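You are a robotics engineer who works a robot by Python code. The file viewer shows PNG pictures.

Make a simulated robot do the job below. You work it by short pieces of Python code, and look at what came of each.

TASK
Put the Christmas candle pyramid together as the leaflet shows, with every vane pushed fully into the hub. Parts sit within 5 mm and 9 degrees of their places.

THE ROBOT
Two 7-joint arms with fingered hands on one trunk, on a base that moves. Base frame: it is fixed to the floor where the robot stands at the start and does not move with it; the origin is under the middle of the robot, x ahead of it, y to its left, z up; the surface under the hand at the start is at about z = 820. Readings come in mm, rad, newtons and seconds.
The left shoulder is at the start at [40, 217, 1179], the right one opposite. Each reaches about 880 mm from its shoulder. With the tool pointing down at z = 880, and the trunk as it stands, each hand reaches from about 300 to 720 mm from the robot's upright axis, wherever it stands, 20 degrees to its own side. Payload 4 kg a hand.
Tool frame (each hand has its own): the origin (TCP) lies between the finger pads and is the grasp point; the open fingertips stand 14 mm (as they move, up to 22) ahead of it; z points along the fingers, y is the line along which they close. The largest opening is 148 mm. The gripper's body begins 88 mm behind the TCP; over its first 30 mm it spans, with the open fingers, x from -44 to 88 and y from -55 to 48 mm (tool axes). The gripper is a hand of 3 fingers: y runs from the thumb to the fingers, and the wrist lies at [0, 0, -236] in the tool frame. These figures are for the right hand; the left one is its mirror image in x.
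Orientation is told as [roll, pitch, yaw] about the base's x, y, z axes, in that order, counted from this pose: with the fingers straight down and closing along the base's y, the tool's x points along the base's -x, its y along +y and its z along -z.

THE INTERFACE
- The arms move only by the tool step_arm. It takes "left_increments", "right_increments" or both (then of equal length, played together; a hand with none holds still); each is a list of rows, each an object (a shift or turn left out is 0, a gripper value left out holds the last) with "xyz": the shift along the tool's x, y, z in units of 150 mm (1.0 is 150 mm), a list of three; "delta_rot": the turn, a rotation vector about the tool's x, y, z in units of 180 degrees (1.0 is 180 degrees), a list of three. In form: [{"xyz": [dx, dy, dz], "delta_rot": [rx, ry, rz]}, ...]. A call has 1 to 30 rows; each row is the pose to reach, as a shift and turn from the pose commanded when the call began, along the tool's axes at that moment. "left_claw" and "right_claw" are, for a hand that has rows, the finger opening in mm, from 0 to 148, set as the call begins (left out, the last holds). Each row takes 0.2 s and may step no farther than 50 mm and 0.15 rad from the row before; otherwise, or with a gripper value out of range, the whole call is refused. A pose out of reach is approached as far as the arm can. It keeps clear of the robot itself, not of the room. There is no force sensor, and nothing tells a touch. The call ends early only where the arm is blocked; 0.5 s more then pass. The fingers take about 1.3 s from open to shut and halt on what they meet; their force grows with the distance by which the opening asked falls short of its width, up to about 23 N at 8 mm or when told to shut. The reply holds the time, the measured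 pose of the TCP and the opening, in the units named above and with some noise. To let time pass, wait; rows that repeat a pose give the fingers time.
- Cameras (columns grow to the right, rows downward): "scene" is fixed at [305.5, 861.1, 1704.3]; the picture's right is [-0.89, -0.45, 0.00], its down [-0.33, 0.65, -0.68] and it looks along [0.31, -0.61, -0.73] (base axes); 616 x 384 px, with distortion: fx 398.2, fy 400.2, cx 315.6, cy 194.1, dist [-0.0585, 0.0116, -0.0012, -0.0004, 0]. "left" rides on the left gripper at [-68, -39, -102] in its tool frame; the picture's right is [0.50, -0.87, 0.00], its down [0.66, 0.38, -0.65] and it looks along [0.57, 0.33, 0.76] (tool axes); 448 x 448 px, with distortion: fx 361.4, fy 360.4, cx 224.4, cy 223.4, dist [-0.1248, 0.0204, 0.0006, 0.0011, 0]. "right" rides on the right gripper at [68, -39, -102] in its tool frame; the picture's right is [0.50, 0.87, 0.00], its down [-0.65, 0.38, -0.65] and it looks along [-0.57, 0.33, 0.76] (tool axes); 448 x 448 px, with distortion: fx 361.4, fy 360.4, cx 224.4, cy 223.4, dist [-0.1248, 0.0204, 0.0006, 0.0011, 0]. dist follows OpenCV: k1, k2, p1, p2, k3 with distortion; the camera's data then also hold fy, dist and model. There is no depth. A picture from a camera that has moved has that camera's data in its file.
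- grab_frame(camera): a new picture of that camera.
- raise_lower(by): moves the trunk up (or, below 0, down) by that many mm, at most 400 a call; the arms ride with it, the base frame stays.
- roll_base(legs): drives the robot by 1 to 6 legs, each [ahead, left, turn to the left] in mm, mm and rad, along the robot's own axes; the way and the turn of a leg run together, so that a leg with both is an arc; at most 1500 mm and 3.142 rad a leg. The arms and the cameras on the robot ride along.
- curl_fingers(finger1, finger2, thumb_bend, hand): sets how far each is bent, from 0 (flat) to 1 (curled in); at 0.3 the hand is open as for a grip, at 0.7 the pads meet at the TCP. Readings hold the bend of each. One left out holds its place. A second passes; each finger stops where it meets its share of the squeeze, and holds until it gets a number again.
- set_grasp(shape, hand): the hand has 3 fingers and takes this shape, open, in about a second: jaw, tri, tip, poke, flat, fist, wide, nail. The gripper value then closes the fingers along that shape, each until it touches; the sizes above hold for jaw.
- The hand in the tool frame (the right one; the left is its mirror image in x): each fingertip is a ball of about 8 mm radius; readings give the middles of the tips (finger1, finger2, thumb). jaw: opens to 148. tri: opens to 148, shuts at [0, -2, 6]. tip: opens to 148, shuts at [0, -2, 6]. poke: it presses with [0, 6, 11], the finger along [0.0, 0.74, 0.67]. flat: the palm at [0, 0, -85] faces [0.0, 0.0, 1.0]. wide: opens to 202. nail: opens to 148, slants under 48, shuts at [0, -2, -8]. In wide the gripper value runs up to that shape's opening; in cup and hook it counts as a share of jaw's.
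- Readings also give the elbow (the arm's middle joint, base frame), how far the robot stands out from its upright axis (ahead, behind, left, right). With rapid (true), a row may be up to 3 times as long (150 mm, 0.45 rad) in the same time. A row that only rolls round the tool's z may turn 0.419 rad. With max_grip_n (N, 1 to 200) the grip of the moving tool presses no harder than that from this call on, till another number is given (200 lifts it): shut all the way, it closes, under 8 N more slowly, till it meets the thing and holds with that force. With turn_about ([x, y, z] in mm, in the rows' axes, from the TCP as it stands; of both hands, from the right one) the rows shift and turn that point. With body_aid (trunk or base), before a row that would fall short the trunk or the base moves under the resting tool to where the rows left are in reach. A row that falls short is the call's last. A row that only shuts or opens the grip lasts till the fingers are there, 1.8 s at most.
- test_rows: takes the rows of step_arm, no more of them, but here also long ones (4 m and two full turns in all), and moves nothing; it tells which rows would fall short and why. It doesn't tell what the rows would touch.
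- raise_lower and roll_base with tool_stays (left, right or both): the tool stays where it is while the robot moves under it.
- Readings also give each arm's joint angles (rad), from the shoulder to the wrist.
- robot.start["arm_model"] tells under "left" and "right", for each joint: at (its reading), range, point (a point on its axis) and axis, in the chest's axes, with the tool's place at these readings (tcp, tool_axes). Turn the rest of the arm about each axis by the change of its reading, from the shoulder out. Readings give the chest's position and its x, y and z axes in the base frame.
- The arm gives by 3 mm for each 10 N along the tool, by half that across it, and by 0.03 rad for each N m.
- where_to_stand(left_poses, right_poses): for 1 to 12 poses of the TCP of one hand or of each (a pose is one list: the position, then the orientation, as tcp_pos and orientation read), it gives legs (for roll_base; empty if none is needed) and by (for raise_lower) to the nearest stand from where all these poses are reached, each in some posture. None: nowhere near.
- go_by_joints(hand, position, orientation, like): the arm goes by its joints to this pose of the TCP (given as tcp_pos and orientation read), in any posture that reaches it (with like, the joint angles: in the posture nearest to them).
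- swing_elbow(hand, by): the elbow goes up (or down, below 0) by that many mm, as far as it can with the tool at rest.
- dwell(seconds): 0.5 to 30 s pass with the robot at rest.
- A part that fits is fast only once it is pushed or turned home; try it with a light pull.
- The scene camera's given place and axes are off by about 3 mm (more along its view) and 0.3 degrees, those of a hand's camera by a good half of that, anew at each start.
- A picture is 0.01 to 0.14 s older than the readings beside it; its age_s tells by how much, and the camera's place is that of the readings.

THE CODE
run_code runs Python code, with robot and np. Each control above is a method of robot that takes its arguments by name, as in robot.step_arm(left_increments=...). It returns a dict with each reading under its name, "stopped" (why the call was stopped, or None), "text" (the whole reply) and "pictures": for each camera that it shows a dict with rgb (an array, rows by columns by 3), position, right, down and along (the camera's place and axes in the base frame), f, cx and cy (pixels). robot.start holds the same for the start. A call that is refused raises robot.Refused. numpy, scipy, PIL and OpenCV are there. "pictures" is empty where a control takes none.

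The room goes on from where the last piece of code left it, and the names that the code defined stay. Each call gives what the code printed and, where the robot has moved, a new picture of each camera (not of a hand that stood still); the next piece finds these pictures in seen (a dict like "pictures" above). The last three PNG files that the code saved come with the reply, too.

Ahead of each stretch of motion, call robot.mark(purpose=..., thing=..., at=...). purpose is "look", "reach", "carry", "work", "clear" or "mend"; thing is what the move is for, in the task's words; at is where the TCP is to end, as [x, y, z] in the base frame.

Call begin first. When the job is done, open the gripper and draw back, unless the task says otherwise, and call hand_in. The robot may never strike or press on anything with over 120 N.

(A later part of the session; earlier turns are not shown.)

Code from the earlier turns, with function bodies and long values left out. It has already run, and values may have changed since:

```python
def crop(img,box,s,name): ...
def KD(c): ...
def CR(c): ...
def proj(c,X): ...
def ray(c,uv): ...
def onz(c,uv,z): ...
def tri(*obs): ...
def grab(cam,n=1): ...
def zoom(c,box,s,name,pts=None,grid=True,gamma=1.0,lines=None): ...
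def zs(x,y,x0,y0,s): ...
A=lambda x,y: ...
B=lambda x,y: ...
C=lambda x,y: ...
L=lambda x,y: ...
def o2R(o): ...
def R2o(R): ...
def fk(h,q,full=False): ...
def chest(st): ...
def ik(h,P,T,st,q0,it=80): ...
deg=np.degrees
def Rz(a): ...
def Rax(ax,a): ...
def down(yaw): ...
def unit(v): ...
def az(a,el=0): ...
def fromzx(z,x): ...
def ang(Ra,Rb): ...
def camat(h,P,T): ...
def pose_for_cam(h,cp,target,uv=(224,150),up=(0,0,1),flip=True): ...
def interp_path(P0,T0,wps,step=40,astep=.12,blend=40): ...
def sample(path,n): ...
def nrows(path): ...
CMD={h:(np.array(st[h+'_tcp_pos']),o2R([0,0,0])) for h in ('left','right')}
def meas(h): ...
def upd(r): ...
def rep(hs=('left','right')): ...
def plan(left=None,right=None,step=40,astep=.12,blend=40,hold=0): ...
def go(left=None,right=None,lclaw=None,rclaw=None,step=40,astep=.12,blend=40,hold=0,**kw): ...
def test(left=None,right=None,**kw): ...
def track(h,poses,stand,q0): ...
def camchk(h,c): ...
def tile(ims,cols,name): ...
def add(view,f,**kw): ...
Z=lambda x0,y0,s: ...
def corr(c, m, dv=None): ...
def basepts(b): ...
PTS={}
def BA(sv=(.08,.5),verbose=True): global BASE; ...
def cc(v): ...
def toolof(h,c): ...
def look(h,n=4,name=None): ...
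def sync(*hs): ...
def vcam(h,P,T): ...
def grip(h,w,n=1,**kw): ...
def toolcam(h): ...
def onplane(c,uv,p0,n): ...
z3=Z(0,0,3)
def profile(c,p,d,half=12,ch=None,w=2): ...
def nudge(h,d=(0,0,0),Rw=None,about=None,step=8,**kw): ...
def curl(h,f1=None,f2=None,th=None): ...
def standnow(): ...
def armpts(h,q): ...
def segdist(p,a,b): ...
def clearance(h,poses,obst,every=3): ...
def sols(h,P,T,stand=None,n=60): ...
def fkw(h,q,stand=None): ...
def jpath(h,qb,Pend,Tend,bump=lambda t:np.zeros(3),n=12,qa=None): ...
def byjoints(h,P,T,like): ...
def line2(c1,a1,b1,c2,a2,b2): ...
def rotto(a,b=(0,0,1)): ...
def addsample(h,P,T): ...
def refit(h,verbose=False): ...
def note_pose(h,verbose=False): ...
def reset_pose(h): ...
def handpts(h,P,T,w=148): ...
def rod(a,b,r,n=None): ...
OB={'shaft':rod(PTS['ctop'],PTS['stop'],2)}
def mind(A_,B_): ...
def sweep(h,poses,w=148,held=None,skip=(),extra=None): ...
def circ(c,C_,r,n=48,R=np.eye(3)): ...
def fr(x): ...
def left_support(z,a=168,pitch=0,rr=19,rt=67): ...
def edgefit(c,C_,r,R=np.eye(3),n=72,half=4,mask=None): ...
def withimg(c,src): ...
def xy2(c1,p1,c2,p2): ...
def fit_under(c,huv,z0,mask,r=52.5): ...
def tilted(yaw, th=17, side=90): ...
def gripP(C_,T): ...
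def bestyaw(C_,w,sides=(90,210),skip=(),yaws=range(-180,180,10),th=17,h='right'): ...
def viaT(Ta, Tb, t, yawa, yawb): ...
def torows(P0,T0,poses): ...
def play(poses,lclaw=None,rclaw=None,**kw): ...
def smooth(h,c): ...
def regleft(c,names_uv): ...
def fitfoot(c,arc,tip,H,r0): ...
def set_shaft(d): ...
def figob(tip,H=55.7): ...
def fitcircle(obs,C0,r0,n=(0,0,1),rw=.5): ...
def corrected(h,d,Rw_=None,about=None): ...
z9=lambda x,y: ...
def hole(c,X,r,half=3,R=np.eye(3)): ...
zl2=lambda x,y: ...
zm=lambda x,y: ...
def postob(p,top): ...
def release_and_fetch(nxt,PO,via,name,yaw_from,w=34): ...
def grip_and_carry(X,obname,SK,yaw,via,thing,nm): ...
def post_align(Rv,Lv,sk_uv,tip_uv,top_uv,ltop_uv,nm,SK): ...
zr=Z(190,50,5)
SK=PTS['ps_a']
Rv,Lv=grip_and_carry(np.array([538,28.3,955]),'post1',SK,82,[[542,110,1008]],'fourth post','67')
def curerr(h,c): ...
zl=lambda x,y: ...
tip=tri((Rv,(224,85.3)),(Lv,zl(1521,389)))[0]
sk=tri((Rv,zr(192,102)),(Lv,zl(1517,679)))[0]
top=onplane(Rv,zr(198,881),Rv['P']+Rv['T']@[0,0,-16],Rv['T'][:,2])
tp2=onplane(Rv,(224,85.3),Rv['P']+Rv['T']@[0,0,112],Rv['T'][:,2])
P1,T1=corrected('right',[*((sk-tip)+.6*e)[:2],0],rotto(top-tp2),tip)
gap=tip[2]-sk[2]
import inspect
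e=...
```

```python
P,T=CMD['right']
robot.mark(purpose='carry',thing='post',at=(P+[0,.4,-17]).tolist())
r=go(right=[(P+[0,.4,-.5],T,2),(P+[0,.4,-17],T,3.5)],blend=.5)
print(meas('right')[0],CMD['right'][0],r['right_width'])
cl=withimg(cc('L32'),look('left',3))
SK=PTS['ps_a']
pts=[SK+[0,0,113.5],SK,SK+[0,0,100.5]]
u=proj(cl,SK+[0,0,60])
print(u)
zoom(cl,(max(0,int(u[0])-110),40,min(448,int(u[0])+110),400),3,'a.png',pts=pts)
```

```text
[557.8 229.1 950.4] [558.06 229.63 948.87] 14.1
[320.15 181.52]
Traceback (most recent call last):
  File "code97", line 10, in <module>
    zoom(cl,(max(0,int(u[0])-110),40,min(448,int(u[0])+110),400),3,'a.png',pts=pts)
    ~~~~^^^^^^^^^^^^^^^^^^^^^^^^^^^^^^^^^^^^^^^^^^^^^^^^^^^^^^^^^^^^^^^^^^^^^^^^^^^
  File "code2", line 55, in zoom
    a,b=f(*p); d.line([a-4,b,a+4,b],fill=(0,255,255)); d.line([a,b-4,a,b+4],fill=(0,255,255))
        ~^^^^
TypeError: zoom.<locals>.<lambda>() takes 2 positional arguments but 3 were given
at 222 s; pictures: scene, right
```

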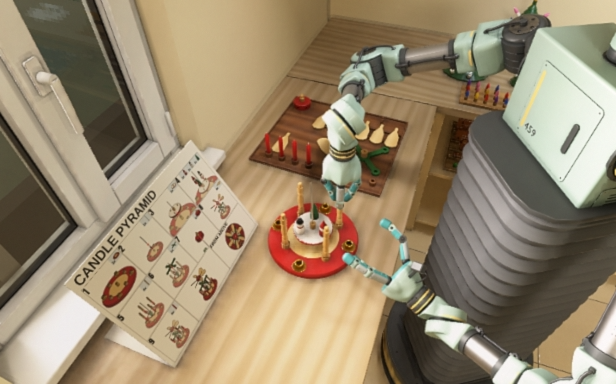

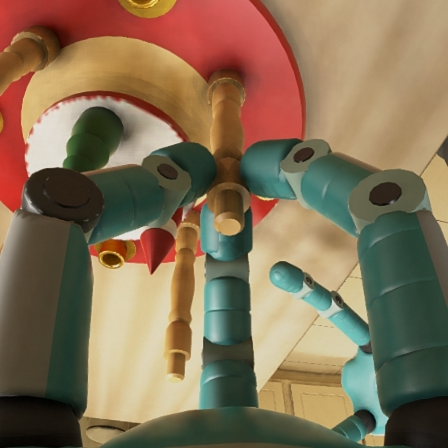

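```python
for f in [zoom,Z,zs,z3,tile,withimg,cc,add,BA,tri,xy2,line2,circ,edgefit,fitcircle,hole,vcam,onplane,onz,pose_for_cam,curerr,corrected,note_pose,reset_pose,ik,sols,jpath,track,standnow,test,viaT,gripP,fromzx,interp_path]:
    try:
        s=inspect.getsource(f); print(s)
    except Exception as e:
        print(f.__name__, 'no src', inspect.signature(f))
zoom(cl,(220,40,440,340),3,'a.png',pts=[proj(cl,p) for p in pts])
```

```text
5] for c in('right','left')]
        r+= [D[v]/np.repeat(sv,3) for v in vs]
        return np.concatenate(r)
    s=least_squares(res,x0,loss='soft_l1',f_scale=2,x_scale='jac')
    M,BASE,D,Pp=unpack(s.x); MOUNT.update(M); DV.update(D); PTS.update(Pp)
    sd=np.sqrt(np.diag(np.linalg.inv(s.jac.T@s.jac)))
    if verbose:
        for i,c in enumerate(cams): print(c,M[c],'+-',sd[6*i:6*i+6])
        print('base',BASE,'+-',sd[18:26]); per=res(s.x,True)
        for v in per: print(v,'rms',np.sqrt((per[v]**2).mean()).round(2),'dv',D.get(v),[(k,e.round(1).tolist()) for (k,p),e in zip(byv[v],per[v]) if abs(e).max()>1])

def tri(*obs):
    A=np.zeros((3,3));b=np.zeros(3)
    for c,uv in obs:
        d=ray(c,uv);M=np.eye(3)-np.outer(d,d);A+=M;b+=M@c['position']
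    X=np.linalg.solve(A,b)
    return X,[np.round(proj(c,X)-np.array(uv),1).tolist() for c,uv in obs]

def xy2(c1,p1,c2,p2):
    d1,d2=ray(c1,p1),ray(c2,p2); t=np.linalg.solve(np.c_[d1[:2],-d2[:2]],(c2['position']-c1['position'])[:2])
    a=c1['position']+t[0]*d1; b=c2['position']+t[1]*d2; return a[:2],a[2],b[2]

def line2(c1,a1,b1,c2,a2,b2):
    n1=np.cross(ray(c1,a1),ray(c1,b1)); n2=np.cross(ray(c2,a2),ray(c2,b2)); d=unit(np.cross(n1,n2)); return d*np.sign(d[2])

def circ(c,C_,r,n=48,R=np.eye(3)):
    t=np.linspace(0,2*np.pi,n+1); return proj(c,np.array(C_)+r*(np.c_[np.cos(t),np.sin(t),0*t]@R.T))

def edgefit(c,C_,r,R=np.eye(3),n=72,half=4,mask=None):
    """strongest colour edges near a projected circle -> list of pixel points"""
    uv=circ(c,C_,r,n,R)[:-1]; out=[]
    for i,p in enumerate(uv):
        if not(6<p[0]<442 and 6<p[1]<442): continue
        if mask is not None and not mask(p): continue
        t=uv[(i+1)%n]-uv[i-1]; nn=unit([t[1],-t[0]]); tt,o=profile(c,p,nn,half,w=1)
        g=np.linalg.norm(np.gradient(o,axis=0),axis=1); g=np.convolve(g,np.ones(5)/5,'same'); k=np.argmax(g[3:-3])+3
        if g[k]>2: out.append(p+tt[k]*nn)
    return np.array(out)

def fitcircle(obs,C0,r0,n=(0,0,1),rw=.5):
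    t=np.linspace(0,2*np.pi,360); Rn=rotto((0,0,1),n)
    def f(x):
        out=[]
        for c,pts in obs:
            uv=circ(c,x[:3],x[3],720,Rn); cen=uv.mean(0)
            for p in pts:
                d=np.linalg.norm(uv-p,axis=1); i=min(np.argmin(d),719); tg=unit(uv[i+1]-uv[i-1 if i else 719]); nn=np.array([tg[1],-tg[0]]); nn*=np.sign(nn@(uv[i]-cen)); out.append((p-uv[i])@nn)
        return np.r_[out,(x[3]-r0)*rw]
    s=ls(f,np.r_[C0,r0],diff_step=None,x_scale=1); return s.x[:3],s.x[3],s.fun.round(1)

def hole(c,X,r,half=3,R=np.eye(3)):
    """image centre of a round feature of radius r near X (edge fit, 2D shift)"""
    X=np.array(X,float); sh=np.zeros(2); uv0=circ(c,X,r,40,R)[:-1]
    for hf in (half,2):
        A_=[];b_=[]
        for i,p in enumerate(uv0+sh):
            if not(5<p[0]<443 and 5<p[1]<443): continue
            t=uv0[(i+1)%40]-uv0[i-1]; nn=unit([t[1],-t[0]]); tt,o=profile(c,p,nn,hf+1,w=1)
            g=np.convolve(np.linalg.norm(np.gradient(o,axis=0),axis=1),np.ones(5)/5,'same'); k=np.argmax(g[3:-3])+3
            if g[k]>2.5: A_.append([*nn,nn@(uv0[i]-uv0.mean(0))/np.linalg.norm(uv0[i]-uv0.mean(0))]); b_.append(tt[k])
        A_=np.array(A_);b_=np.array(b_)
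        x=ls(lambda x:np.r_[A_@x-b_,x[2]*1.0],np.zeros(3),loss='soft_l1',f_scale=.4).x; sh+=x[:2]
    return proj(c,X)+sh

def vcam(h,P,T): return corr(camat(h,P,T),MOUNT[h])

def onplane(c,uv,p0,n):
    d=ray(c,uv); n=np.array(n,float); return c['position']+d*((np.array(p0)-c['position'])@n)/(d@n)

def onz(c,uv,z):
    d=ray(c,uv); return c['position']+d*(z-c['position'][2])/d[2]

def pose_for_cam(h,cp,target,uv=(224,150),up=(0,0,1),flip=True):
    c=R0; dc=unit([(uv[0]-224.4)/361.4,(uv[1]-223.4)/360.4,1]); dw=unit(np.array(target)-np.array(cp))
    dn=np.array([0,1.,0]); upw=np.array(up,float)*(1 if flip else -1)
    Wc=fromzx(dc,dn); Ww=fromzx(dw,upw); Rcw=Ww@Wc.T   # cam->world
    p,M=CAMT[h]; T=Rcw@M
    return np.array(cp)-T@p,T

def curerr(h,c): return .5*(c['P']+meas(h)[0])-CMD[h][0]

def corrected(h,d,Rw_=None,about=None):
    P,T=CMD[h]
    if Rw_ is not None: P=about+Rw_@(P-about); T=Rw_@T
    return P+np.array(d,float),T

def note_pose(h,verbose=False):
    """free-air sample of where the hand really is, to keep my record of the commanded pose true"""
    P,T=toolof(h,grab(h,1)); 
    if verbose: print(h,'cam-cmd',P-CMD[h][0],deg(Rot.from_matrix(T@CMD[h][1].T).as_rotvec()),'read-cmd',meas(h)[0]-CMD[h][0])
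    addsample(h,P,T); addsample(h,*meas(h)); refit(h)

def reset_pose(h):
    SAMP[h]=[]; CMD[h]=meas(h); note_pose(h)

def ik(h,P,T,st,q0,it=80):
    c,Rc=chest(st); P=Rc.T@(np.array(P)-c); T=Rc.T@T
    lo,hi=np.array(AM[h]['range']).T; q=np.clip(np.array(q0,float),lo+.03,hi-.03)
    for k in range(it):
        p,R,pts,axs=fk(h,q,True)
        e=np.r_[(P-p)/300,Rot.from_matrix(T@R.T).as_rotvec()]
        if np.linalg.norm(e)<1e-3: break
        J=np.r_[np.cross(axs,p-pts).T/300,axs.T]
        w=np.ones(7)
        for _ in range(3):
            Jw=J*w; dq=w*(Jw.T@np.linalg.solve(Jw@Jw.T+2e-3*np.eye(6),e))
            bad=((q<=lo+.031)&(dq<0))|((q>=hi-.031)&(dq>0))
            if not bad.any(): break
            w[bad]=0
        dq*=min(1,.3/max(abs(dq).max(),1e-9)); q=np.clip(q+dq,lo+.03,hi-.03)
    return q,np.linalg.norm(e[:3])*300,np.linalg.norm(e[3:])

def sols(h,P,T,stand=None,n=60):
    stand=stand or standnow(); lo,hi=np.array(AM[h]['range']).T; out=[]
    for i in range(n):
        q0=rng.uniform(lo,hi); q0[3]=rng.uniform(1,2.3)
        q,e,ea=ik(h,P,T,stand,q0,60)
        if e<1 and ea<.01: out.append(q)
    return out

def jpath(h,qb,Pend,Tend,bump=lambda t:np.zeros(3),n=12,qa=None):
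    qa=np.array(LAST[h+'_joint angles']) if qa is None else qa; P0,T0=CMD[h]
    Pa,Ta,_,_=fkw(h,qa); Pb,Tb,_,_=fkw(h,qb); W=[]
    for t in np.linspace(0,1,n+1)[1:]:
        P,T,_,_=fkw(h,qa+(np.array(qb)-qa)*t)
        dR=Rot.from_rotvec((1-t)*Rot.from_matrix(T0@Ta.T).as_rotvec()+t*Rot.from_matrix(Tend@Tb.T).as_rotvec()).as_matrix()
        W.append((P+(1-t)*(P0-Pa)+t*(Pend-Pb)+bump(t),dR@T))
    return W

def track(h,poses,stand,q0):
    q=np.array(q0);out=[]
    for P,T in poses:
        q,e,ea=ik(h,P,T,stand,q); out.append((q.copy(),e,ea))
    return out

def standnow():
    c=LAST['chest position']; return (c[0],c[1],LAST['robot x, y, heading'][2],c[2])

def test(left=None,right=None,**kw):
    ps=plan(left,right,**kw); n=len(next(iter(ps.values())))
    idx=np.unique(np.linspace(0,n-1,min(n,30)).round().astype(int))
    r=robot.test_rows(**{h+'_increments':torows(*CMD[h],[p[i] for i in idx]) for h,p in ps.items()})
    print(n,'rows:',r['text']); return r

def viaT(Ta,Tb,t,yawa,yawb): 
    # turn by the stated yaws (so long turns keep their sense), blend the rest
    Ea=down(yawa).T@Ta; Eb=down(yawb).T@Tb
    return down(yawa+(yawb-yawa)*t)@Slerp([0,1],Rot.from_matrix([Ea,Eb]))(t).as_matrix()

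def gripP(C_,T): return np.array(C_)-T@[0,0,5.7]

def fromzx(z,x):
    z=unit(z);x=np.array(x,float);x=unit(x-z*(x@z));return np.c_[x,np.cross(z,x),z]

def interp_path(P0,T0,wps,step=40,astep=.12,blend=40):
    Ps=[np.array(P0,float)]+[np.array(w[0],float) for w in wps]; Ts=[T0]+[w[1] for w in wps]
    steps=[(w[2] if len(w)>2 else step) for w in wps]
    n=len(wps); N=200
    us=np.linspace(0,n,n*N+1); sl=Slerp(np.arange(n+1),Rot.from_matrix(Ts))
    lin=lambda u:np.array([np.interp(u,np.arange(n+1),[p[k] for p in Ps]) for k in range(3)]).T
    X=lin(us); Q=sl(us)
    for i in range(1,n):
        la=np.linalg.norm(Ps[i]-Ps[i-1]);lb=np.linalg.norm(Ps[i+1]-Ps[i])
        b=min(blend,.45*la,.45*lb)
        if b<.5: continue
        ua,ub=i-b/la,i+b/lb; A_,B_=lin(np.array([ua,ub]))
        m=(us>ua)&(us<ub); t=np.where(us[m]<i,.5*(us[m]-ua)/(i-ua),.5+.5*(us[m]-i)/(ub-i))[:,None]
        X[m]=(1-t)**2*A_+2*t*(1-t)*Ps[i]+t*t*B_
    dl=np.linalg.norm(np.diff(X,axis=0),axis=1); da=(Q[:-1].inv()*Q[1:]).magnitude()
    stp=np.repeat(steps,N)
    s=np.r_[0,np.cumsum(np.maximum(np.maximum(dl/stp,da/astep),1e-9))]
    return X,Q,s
at 222 s; pictures: a.png
```

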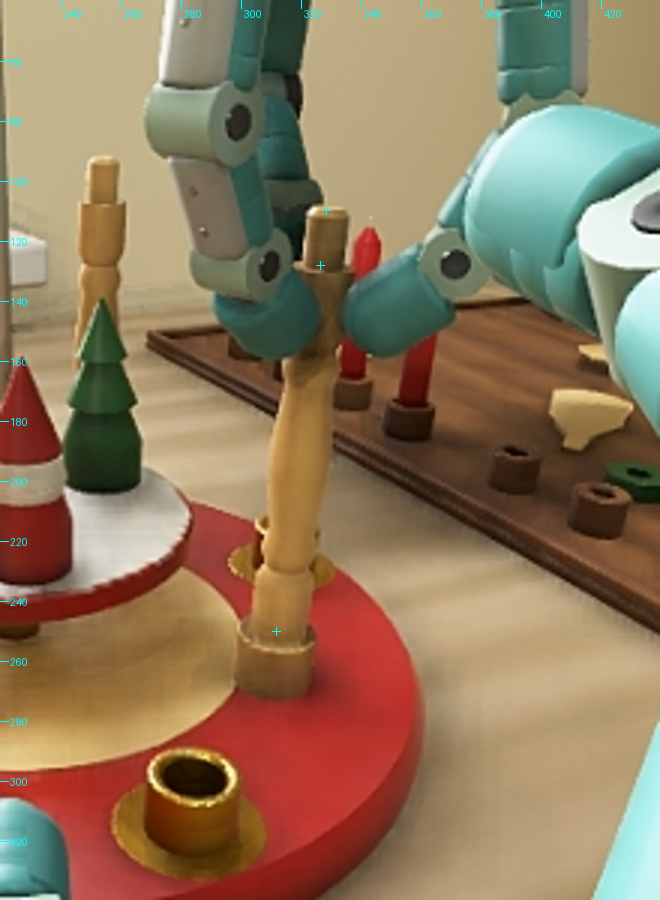

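```python
OB['pa']=postob(PTS['ps_a'],968)
P,T=CMD['right']
CB=PTS['crossboss'].copy()
W=[(P+[0,0,55],T,20),(np.array([580,120,1010.]),down(75)),(np.array([CB[0],CB[1],905.]),down(65),40)]
ps=plan(right=W)['right']; sweep('right',ps,34,skip=('pa',))
test(right=W)
robot.mark(purpose='clear',thing='post',at=(P+[0,0,55]).tolist())
grip('right',34)
go(right=W[:1])
look('right',4,'R60'); note_pose('right',True)
robot.mark(purpose='reach',thing='cross',at=W[-1][0].tolist())
go(right=W[1:],rclaw=50)
look('right',4,'R61'); note_pose('right',True)
tile([zoom(R60,(0,0,448,448),2,None),zoom(R61,(0,0,448,448),2,None)],2,'a.png')
```

```text
closest [('shaft', (np.float64(25.5), 0)), ('tree', (np.float64(38.8), 0)), ('santa', (np.float64(40.2), 0)), ('pb', (np.float64(47.4), 0)), ('pd', (np.float64(48.9), 0))] of 13
13 rows: every row is in reach
right fingertips at the last pose, as now bent (base frame): [[595.0, -79.0, 900.0], [606.0, -60.0, 900.0], [619.0, -77.0, 900.0]]
right width 34.7 [[21.3, 12.5, 5.7], [-21.0, 12.0, 5.9], [0.4, -24.0, 5.3]] [0.61, 0.61, 0.6] t 223.4
right cam-cmd [-0.8  -2.75 -0.85] [0.12 0.02 0.11] read-cmd [-0.86 -1.23 -1.97]
right cam-cmd [ 2.39 -0.33  0.42] [-0.07  0.07  0.02] read-cmd [ 2.84 -1.12  0.2 ]
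at 227 s; pictures: scene, right, a.png
```

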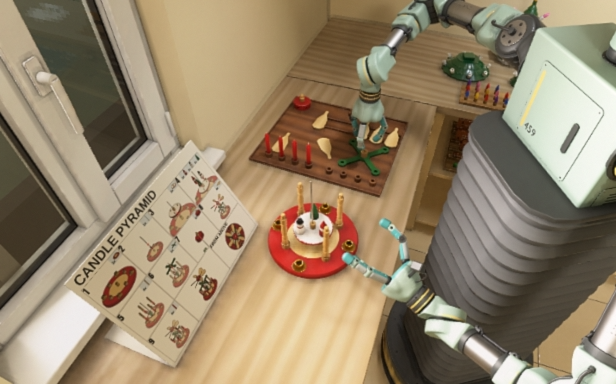

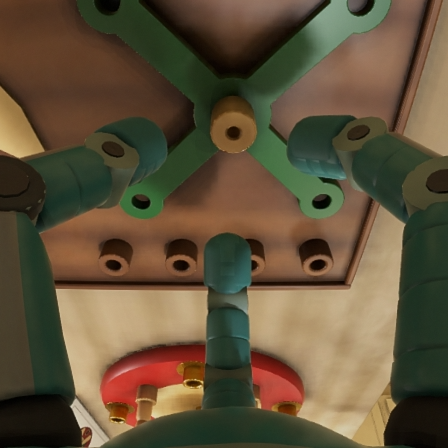

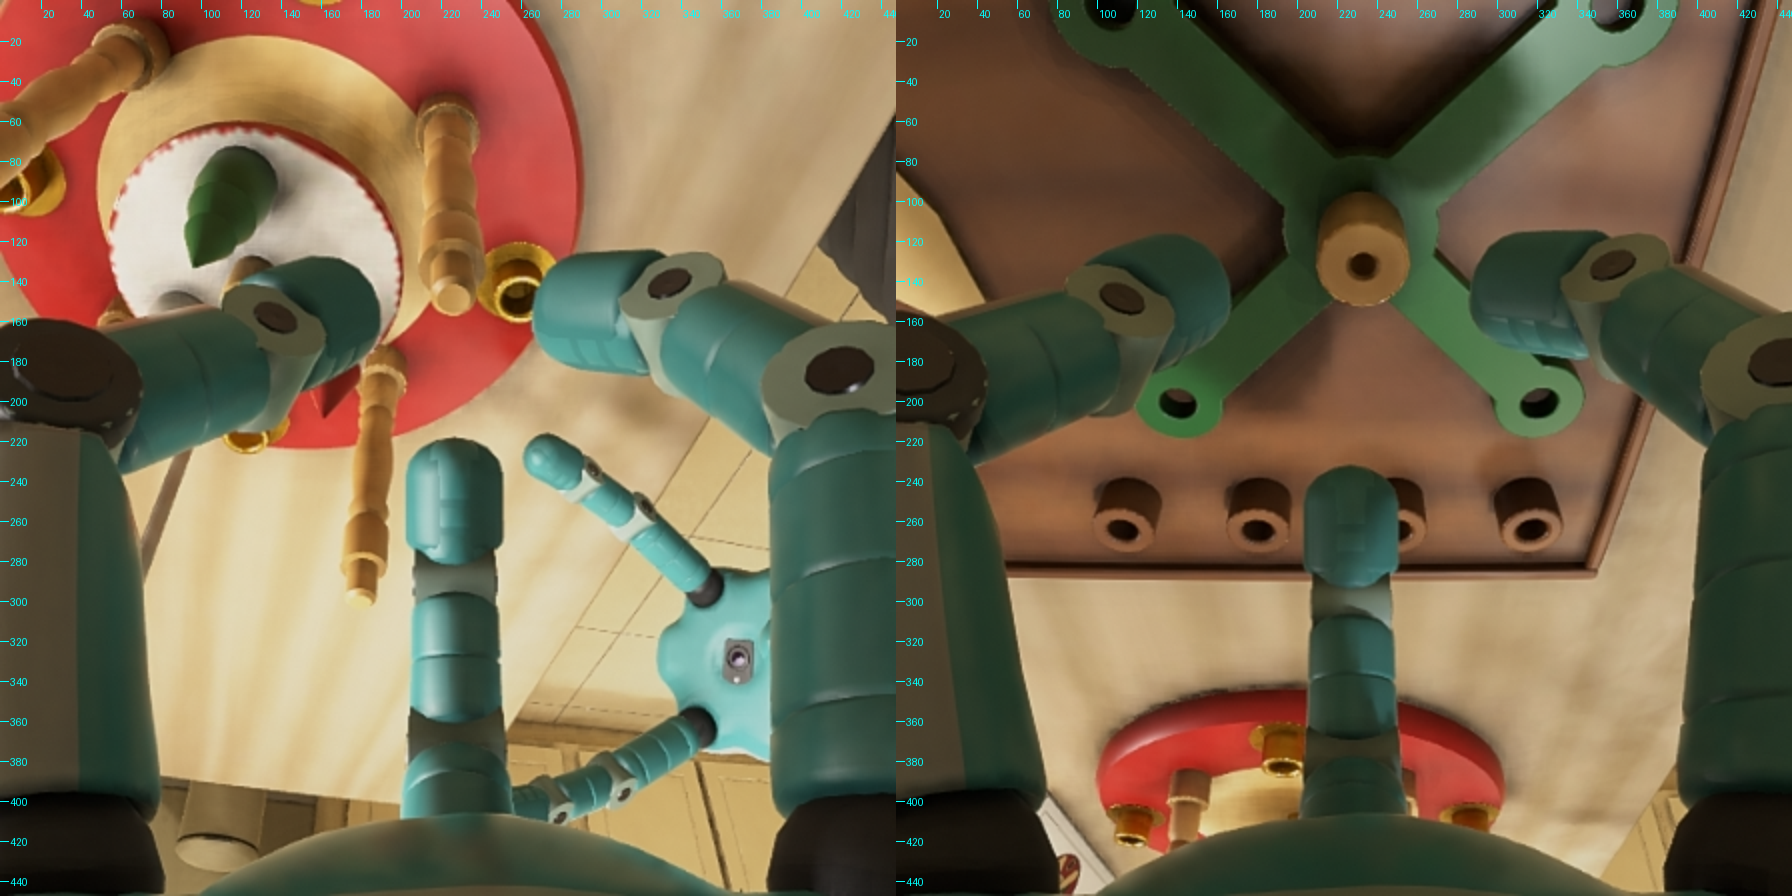

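```python
c=R61
print(c['P'],c['position'])
for nm,uv in dict(h1=(141,200.5),h2=(322,200.5),h3=(107.5,1),h4=(358,3)).items():
    X=onz(c,uv,835.7); print(nm,X)
print('boss',onz(c,(233.5,131.5),854.4))
X=onz(c,(233.5,131.5),854.4)
e=edgefit(c,X,10,half=4); print(fitcircle([(c,e)],X,10,rw=.01)[:2])
H1=onz(c,hole(c,onz(c,(141,200.5),835.7),5.8),835.7); H2=onz(c,hole(c,onz(c,(322,200.5),835.7),5.8),835.7)
print(H1,H2,np.linalg.norm(H1-H2),78.2*2**.5,deg(np.arctan2(*(H1-H2)[[1,0]])))
tile([zoom(c,(190,75,280,165),8,None,lines=[circ(c,X,10),circ(c,X,3)]),zoom(c,(105,165,195,255),8,None,lines=[circ(c,H1,5.8),circ(c,H1,13)]),zoom(c,(275,165,365,255),8,None,lines=[circ(c,H2,5.8),circ(c,H2,13)])],3,'a.png')
```

```text
[609.05 -71.31 905.42] [ 617.64 -148.71 1010.02]
h1 [656.16 -12.95 835.7 ]
h2 [546.23 -21.98 835.7 ]
h3 [ 665.5  -121.91  835.7 ]
h4 [ 556.87 -130.51  835.7 ]
boss [606.11 -72.12 854.4 ]
(array([607.07, -77.19, 866.  ]), np.float64(9.999979866899624))
[656.48 -12.29 835.7 ] [546.55 -21.35 835.7 ] 110.30701250341751 110.59150057757604 4.713030458128373
at 227 s; pictures: none, as the robot has not moved
```

```python
X=onz(c,hole(c,onz(c,(233.5,131.5),854.4),10),854.4); print(X)
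cen=(H1+H2)/2+Rz(-90)@unit(H1-H2)*55.2; print(cen)
tile([zoom(c,(190,75,280,165),6,None,lines=[circ(c,X,10),circ(c,X,3)]),zoom(c,(105,165,195,255),6,None,lines=[circ(c,H1,5.8),circ(c,H1,13)]),zoom(c,(275,165,365,255),6,None,lines=[circ(c,H2,5.8),circ(c,H2,13)])],3,'b.png')
```

```text
[606.24 -71.5  854.4 ]
[606.05 -71.83 835.7 ]
at 227 s; pictures: b.png
```

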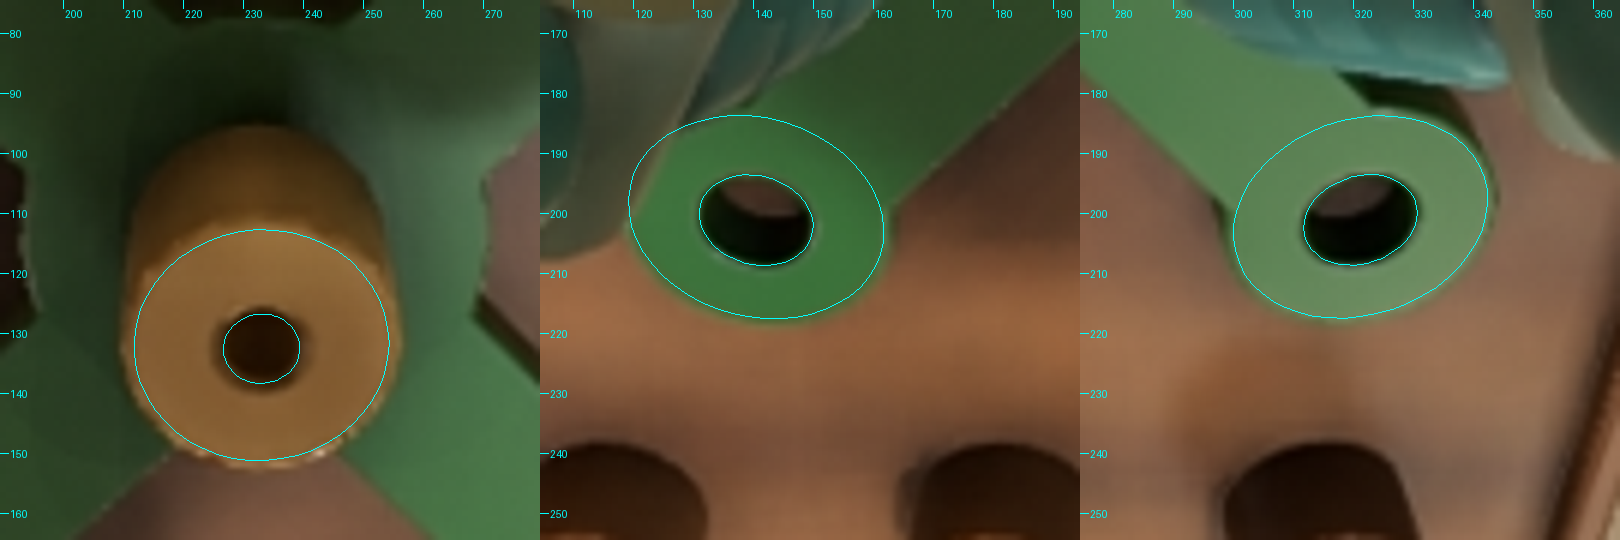

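```python
CB=np.array([606.1,-71.7,854.4])
G=np.array([CB[0]-.3,CB[1],852.])
robot.mark(purpose='reach',thing='cross',at=G.tolist())
go(right=[(G+[0,0,15],down(65),25),(G,down(65),10)],rclaw=40,blend=5)
look('right',3,'R62'); print(R62['P'],meas('right')[0])
grip('right',0,max_grip_n=14)
look('right',3,'R63'); print(R63['P'],meas('right')[0])
tile([zoom(R62,(0,0,448,448),2,None),zoom(R63,(0,0,448,448),2,None)],2,'a.png')
```

```text
[606.82 -72.36 851.96] [605.7 -72.9 852.5]
right width 14.3 [[11.7, 7.3, 4.6], [-14.1, 8.7, 5.9], [0.0, -13.7, 4.7]] [0.67, 0.66, 0.66] t 231.4
[606.74 -72.25 851.87] [605.7 -72.8 852.4]
at 231 s; pictures: scene, right, a.png
```

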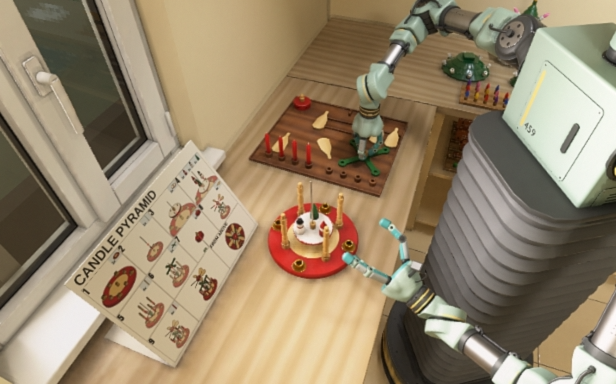

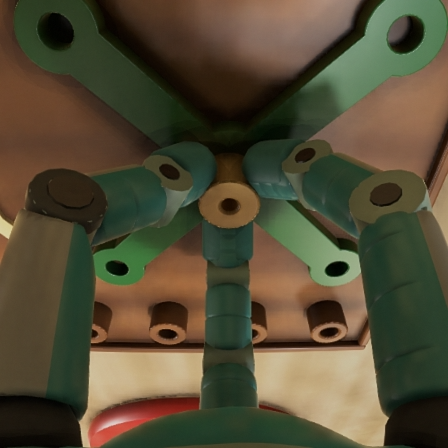

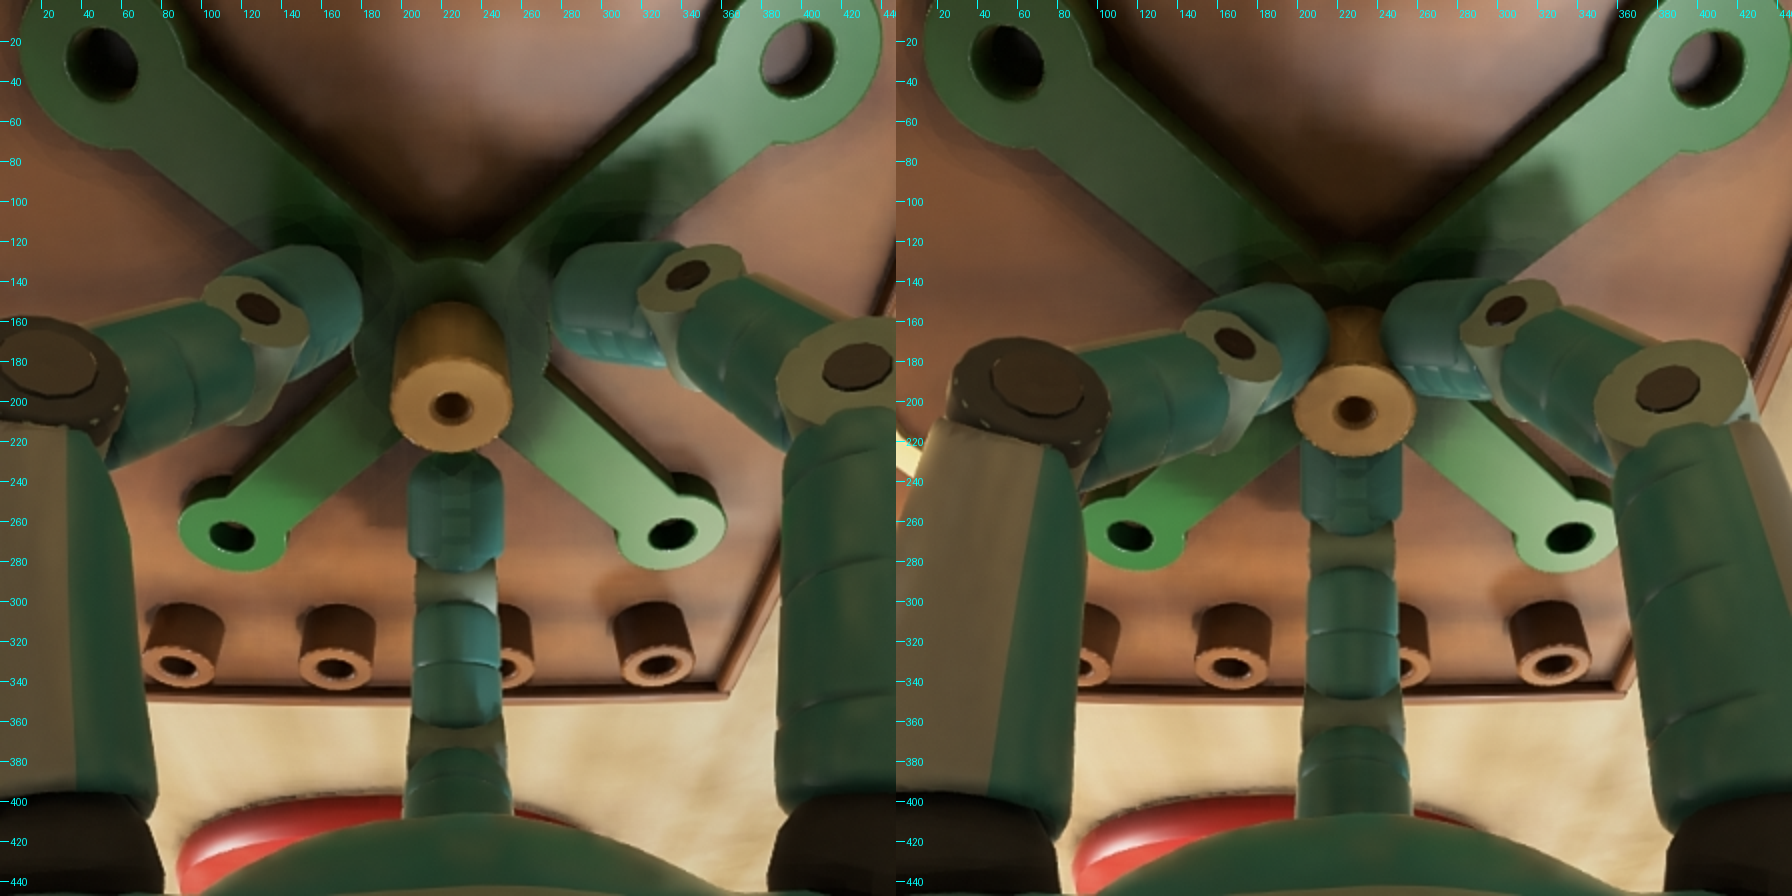

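```python
cl=withimg(cc('L32'),look('left',4)); cs=look('scene',6)
AXv=np.array([605.5,291.1,0])
ln=lambda c:[proj(c,np.array([AXv+[0,0,z] for z in np.linspace(860,1052,20)]))]
tops=[PTS[k]+[0,0,113.5] for k in('ps_a','ps_b','ps_c','ps_d')]
tile([zoom(cl,(0,0,448,448),2,None,lines=ln(cl),pts=[proj(cl,t) for t in tops]),zoom(R60,(0,60,300,360),3,None,lines=ln(R60),pts=[proj(R60,t) for t in tops]),zoom(cs,(270,165,360,255),10,None,lines=ln(cs),pts=[proj(cs,t) for t in tops])],2,'a.png')
```

```text
at 231 s; pictures: a.png
```

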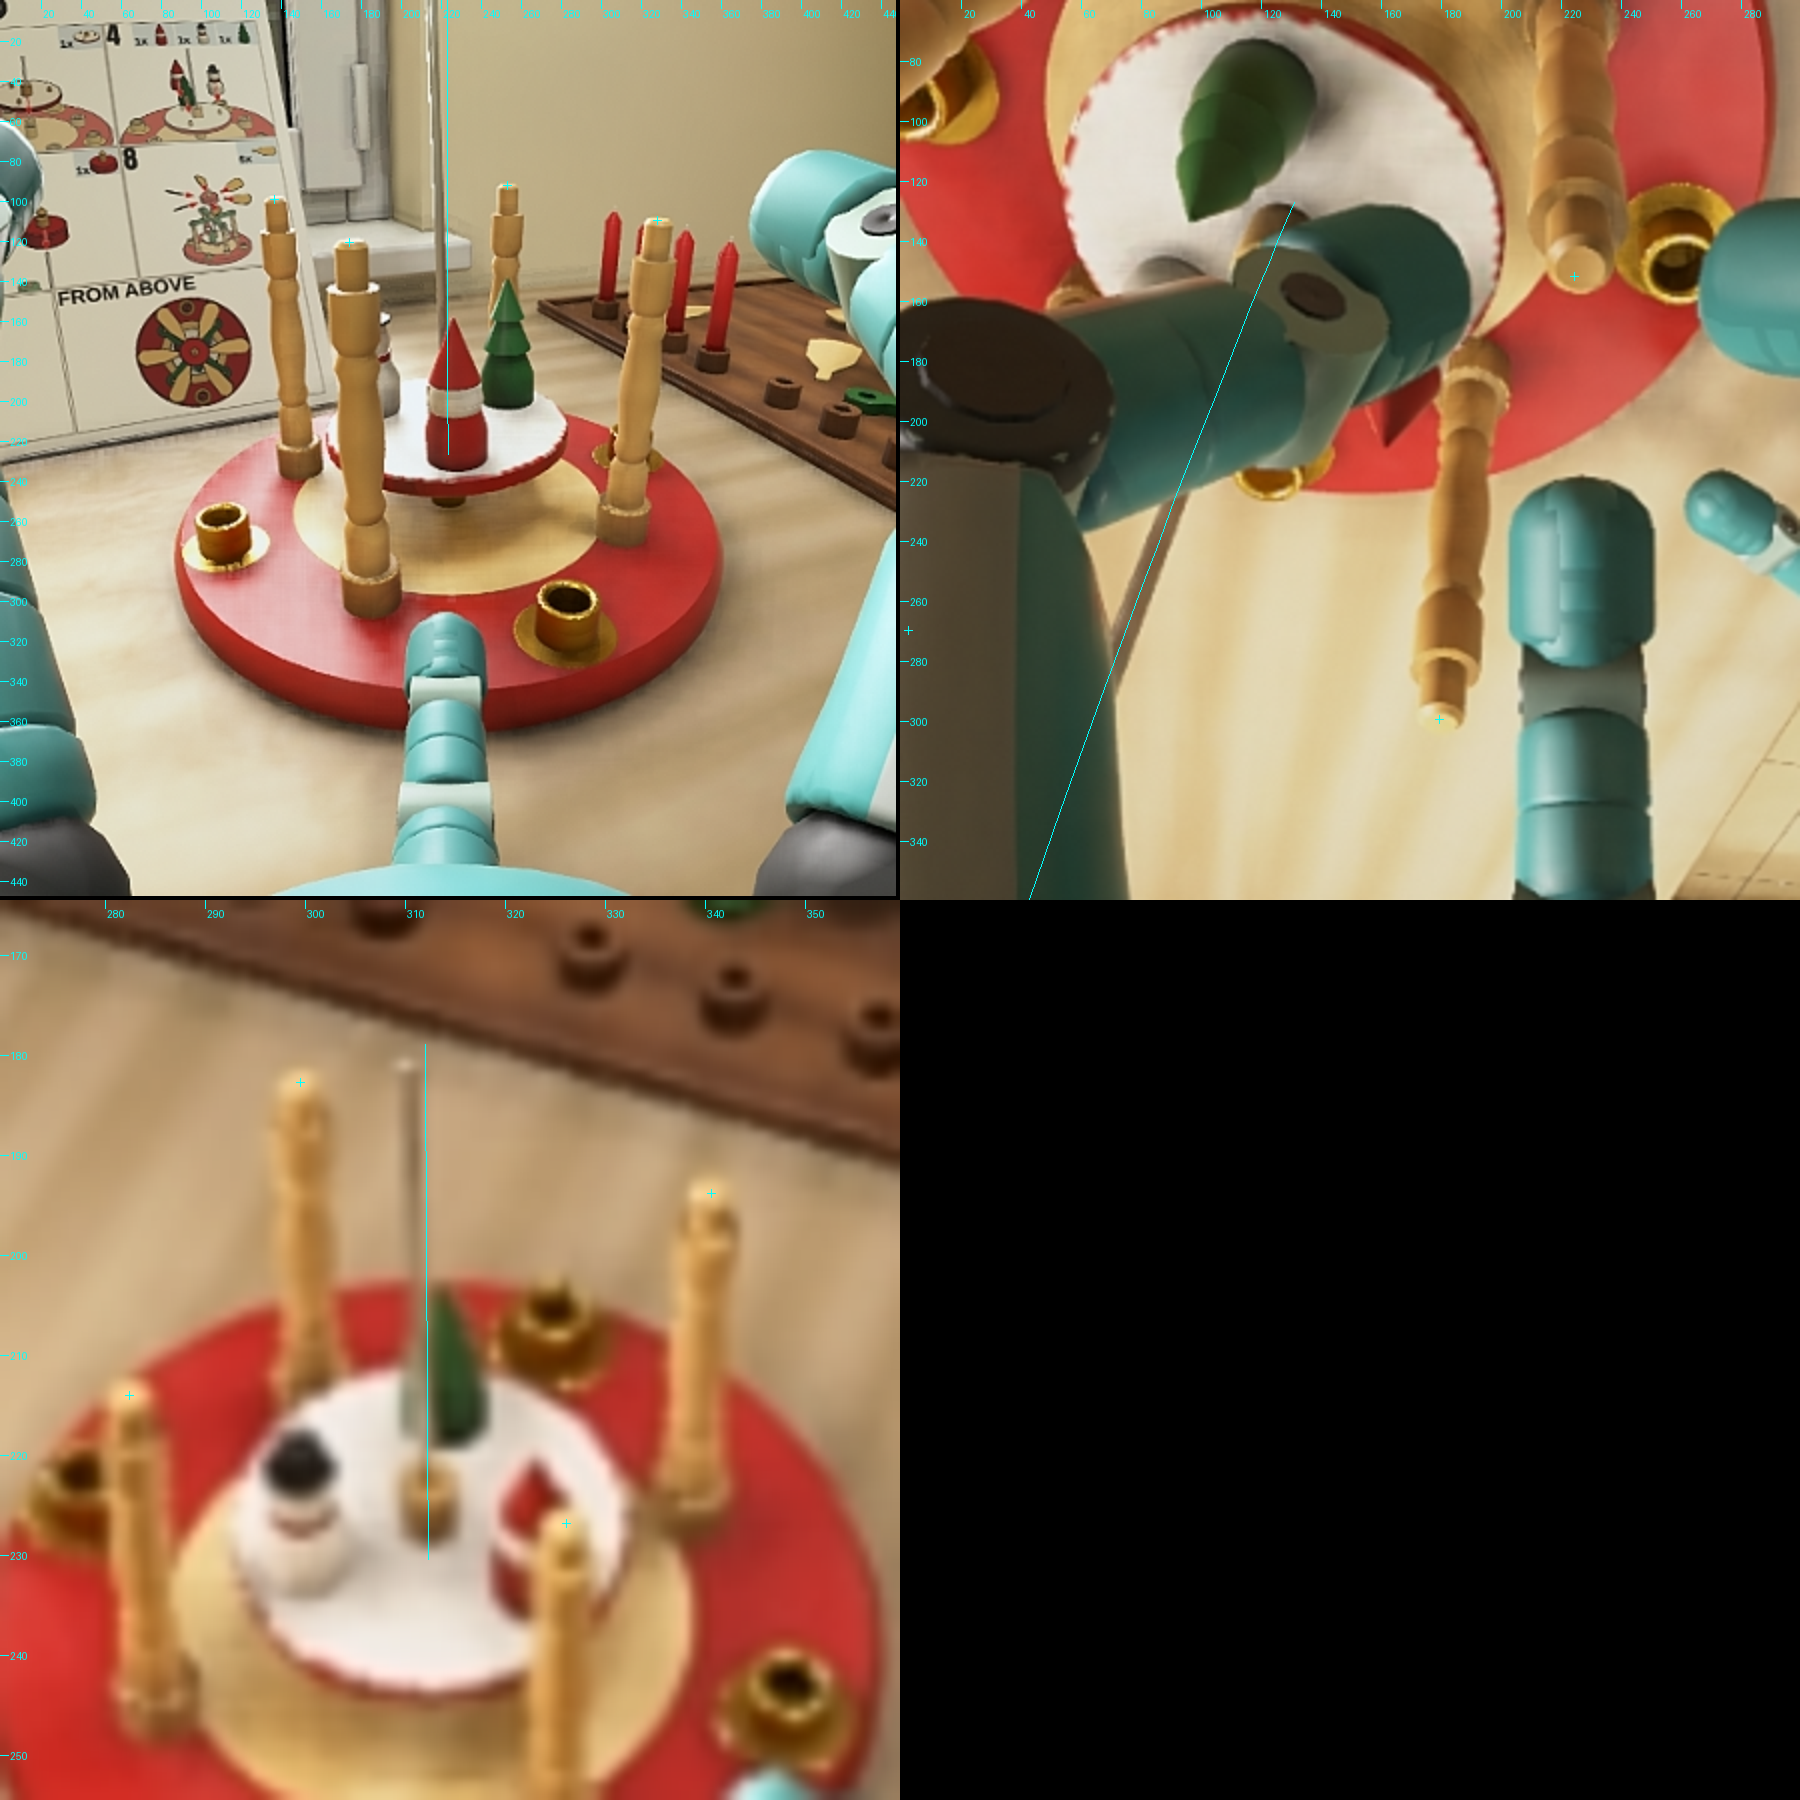

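```python
tile([zoom(cl,(190,0,250,60),12,None,lines=ln(cl)),zoom(cl,(190,100,250,160),12,None,lines=ln(cl)),zoom(R60,(50,220,110,280),12,None,lines=ln(R60))],3,'a.png')
print(onz(cs,(310,180.7),1052))
print(cl['position'],cs['position'])
```

```text
[ 607.09  298.15 1052.  ]
[ 334.01  373.26 1005.63] [ 308.1   858.89 1698.69]
at 231 s; pictures: none, as the robot has not moved
```

```python
B0=np.array([605.5,291.1,850]); ST=np.array([607.1,298.1,1052])
ln2=lambda c:[proj(c,np.array([B0+(ST-B0)*t+s*2*unit(np.cross([0,0,1],ST-c['position'])) for t in np.linspace(0,1,20)])) for s in(-1,1)]
tile([zoom(cl,(190,0,250,60),10,None,lines=ln2(cl)),zoom(cl,(190,100,250,160),10,None,lines=ln2(cl)),zoom(R60,(50,220,110,280),10,None,lines=ln2(R60))],3,'a.png')
```

```text
at 231 s; pictures: a.png
```

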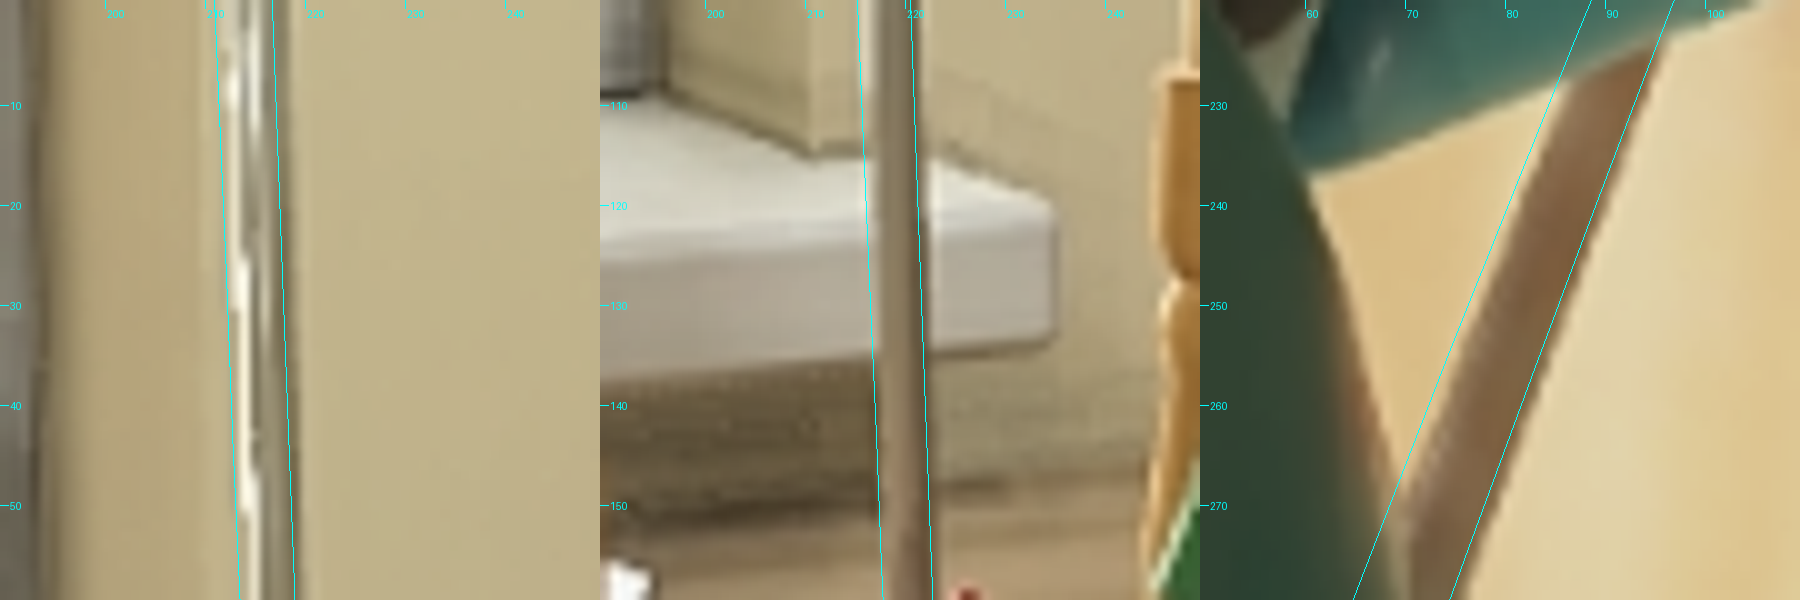

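```python
ST=np.array([606.5,297,1052.4])
P,T=CMD['right']; T2=down(67.3)
W=[(P+[0,0,25],T,12),(P+[0,5,110],T,35),(np.array([606,130,1100.]),T2),(np.array([ST[0],ST[1]-25,1099.]),T2),(np.array([ST[0],ST[1],1098.]),T2,15)]
test(right=W)
robot.mark(purpose='carry',thing='cross',at=W[-1][0].tolist())
go(right=W,blend=60)
look('right',4,'R64'); note_pose('right',True); cs=look('scene',4)
c=R64; print(c['P'],CMD['right'][0])
tile([zoom(c,(0,0,448,448),2,None,lines=ln2(c)),zoom(cs,(270,125,360,215),10,None)],2,'a.png')
```

```text
18 rows: every row is in reach
right fingertips at the last pose, as now bent (base frame): [[594.0, 289.0, 1092.0], [604.0, 313.0, 1091.0], [618.0, 292.0, 1092.0]]
right cam-cmd [ 1.33 -0.52 -0.97] [ 0.17  0.   -0.04] read-cmd [-0.9 -1.1 -1.5]
[ 607.83  296.48 1097.03] [ 606.51  296.96 1097.96]
at 236 s; pictures: scene, right, a.png
```

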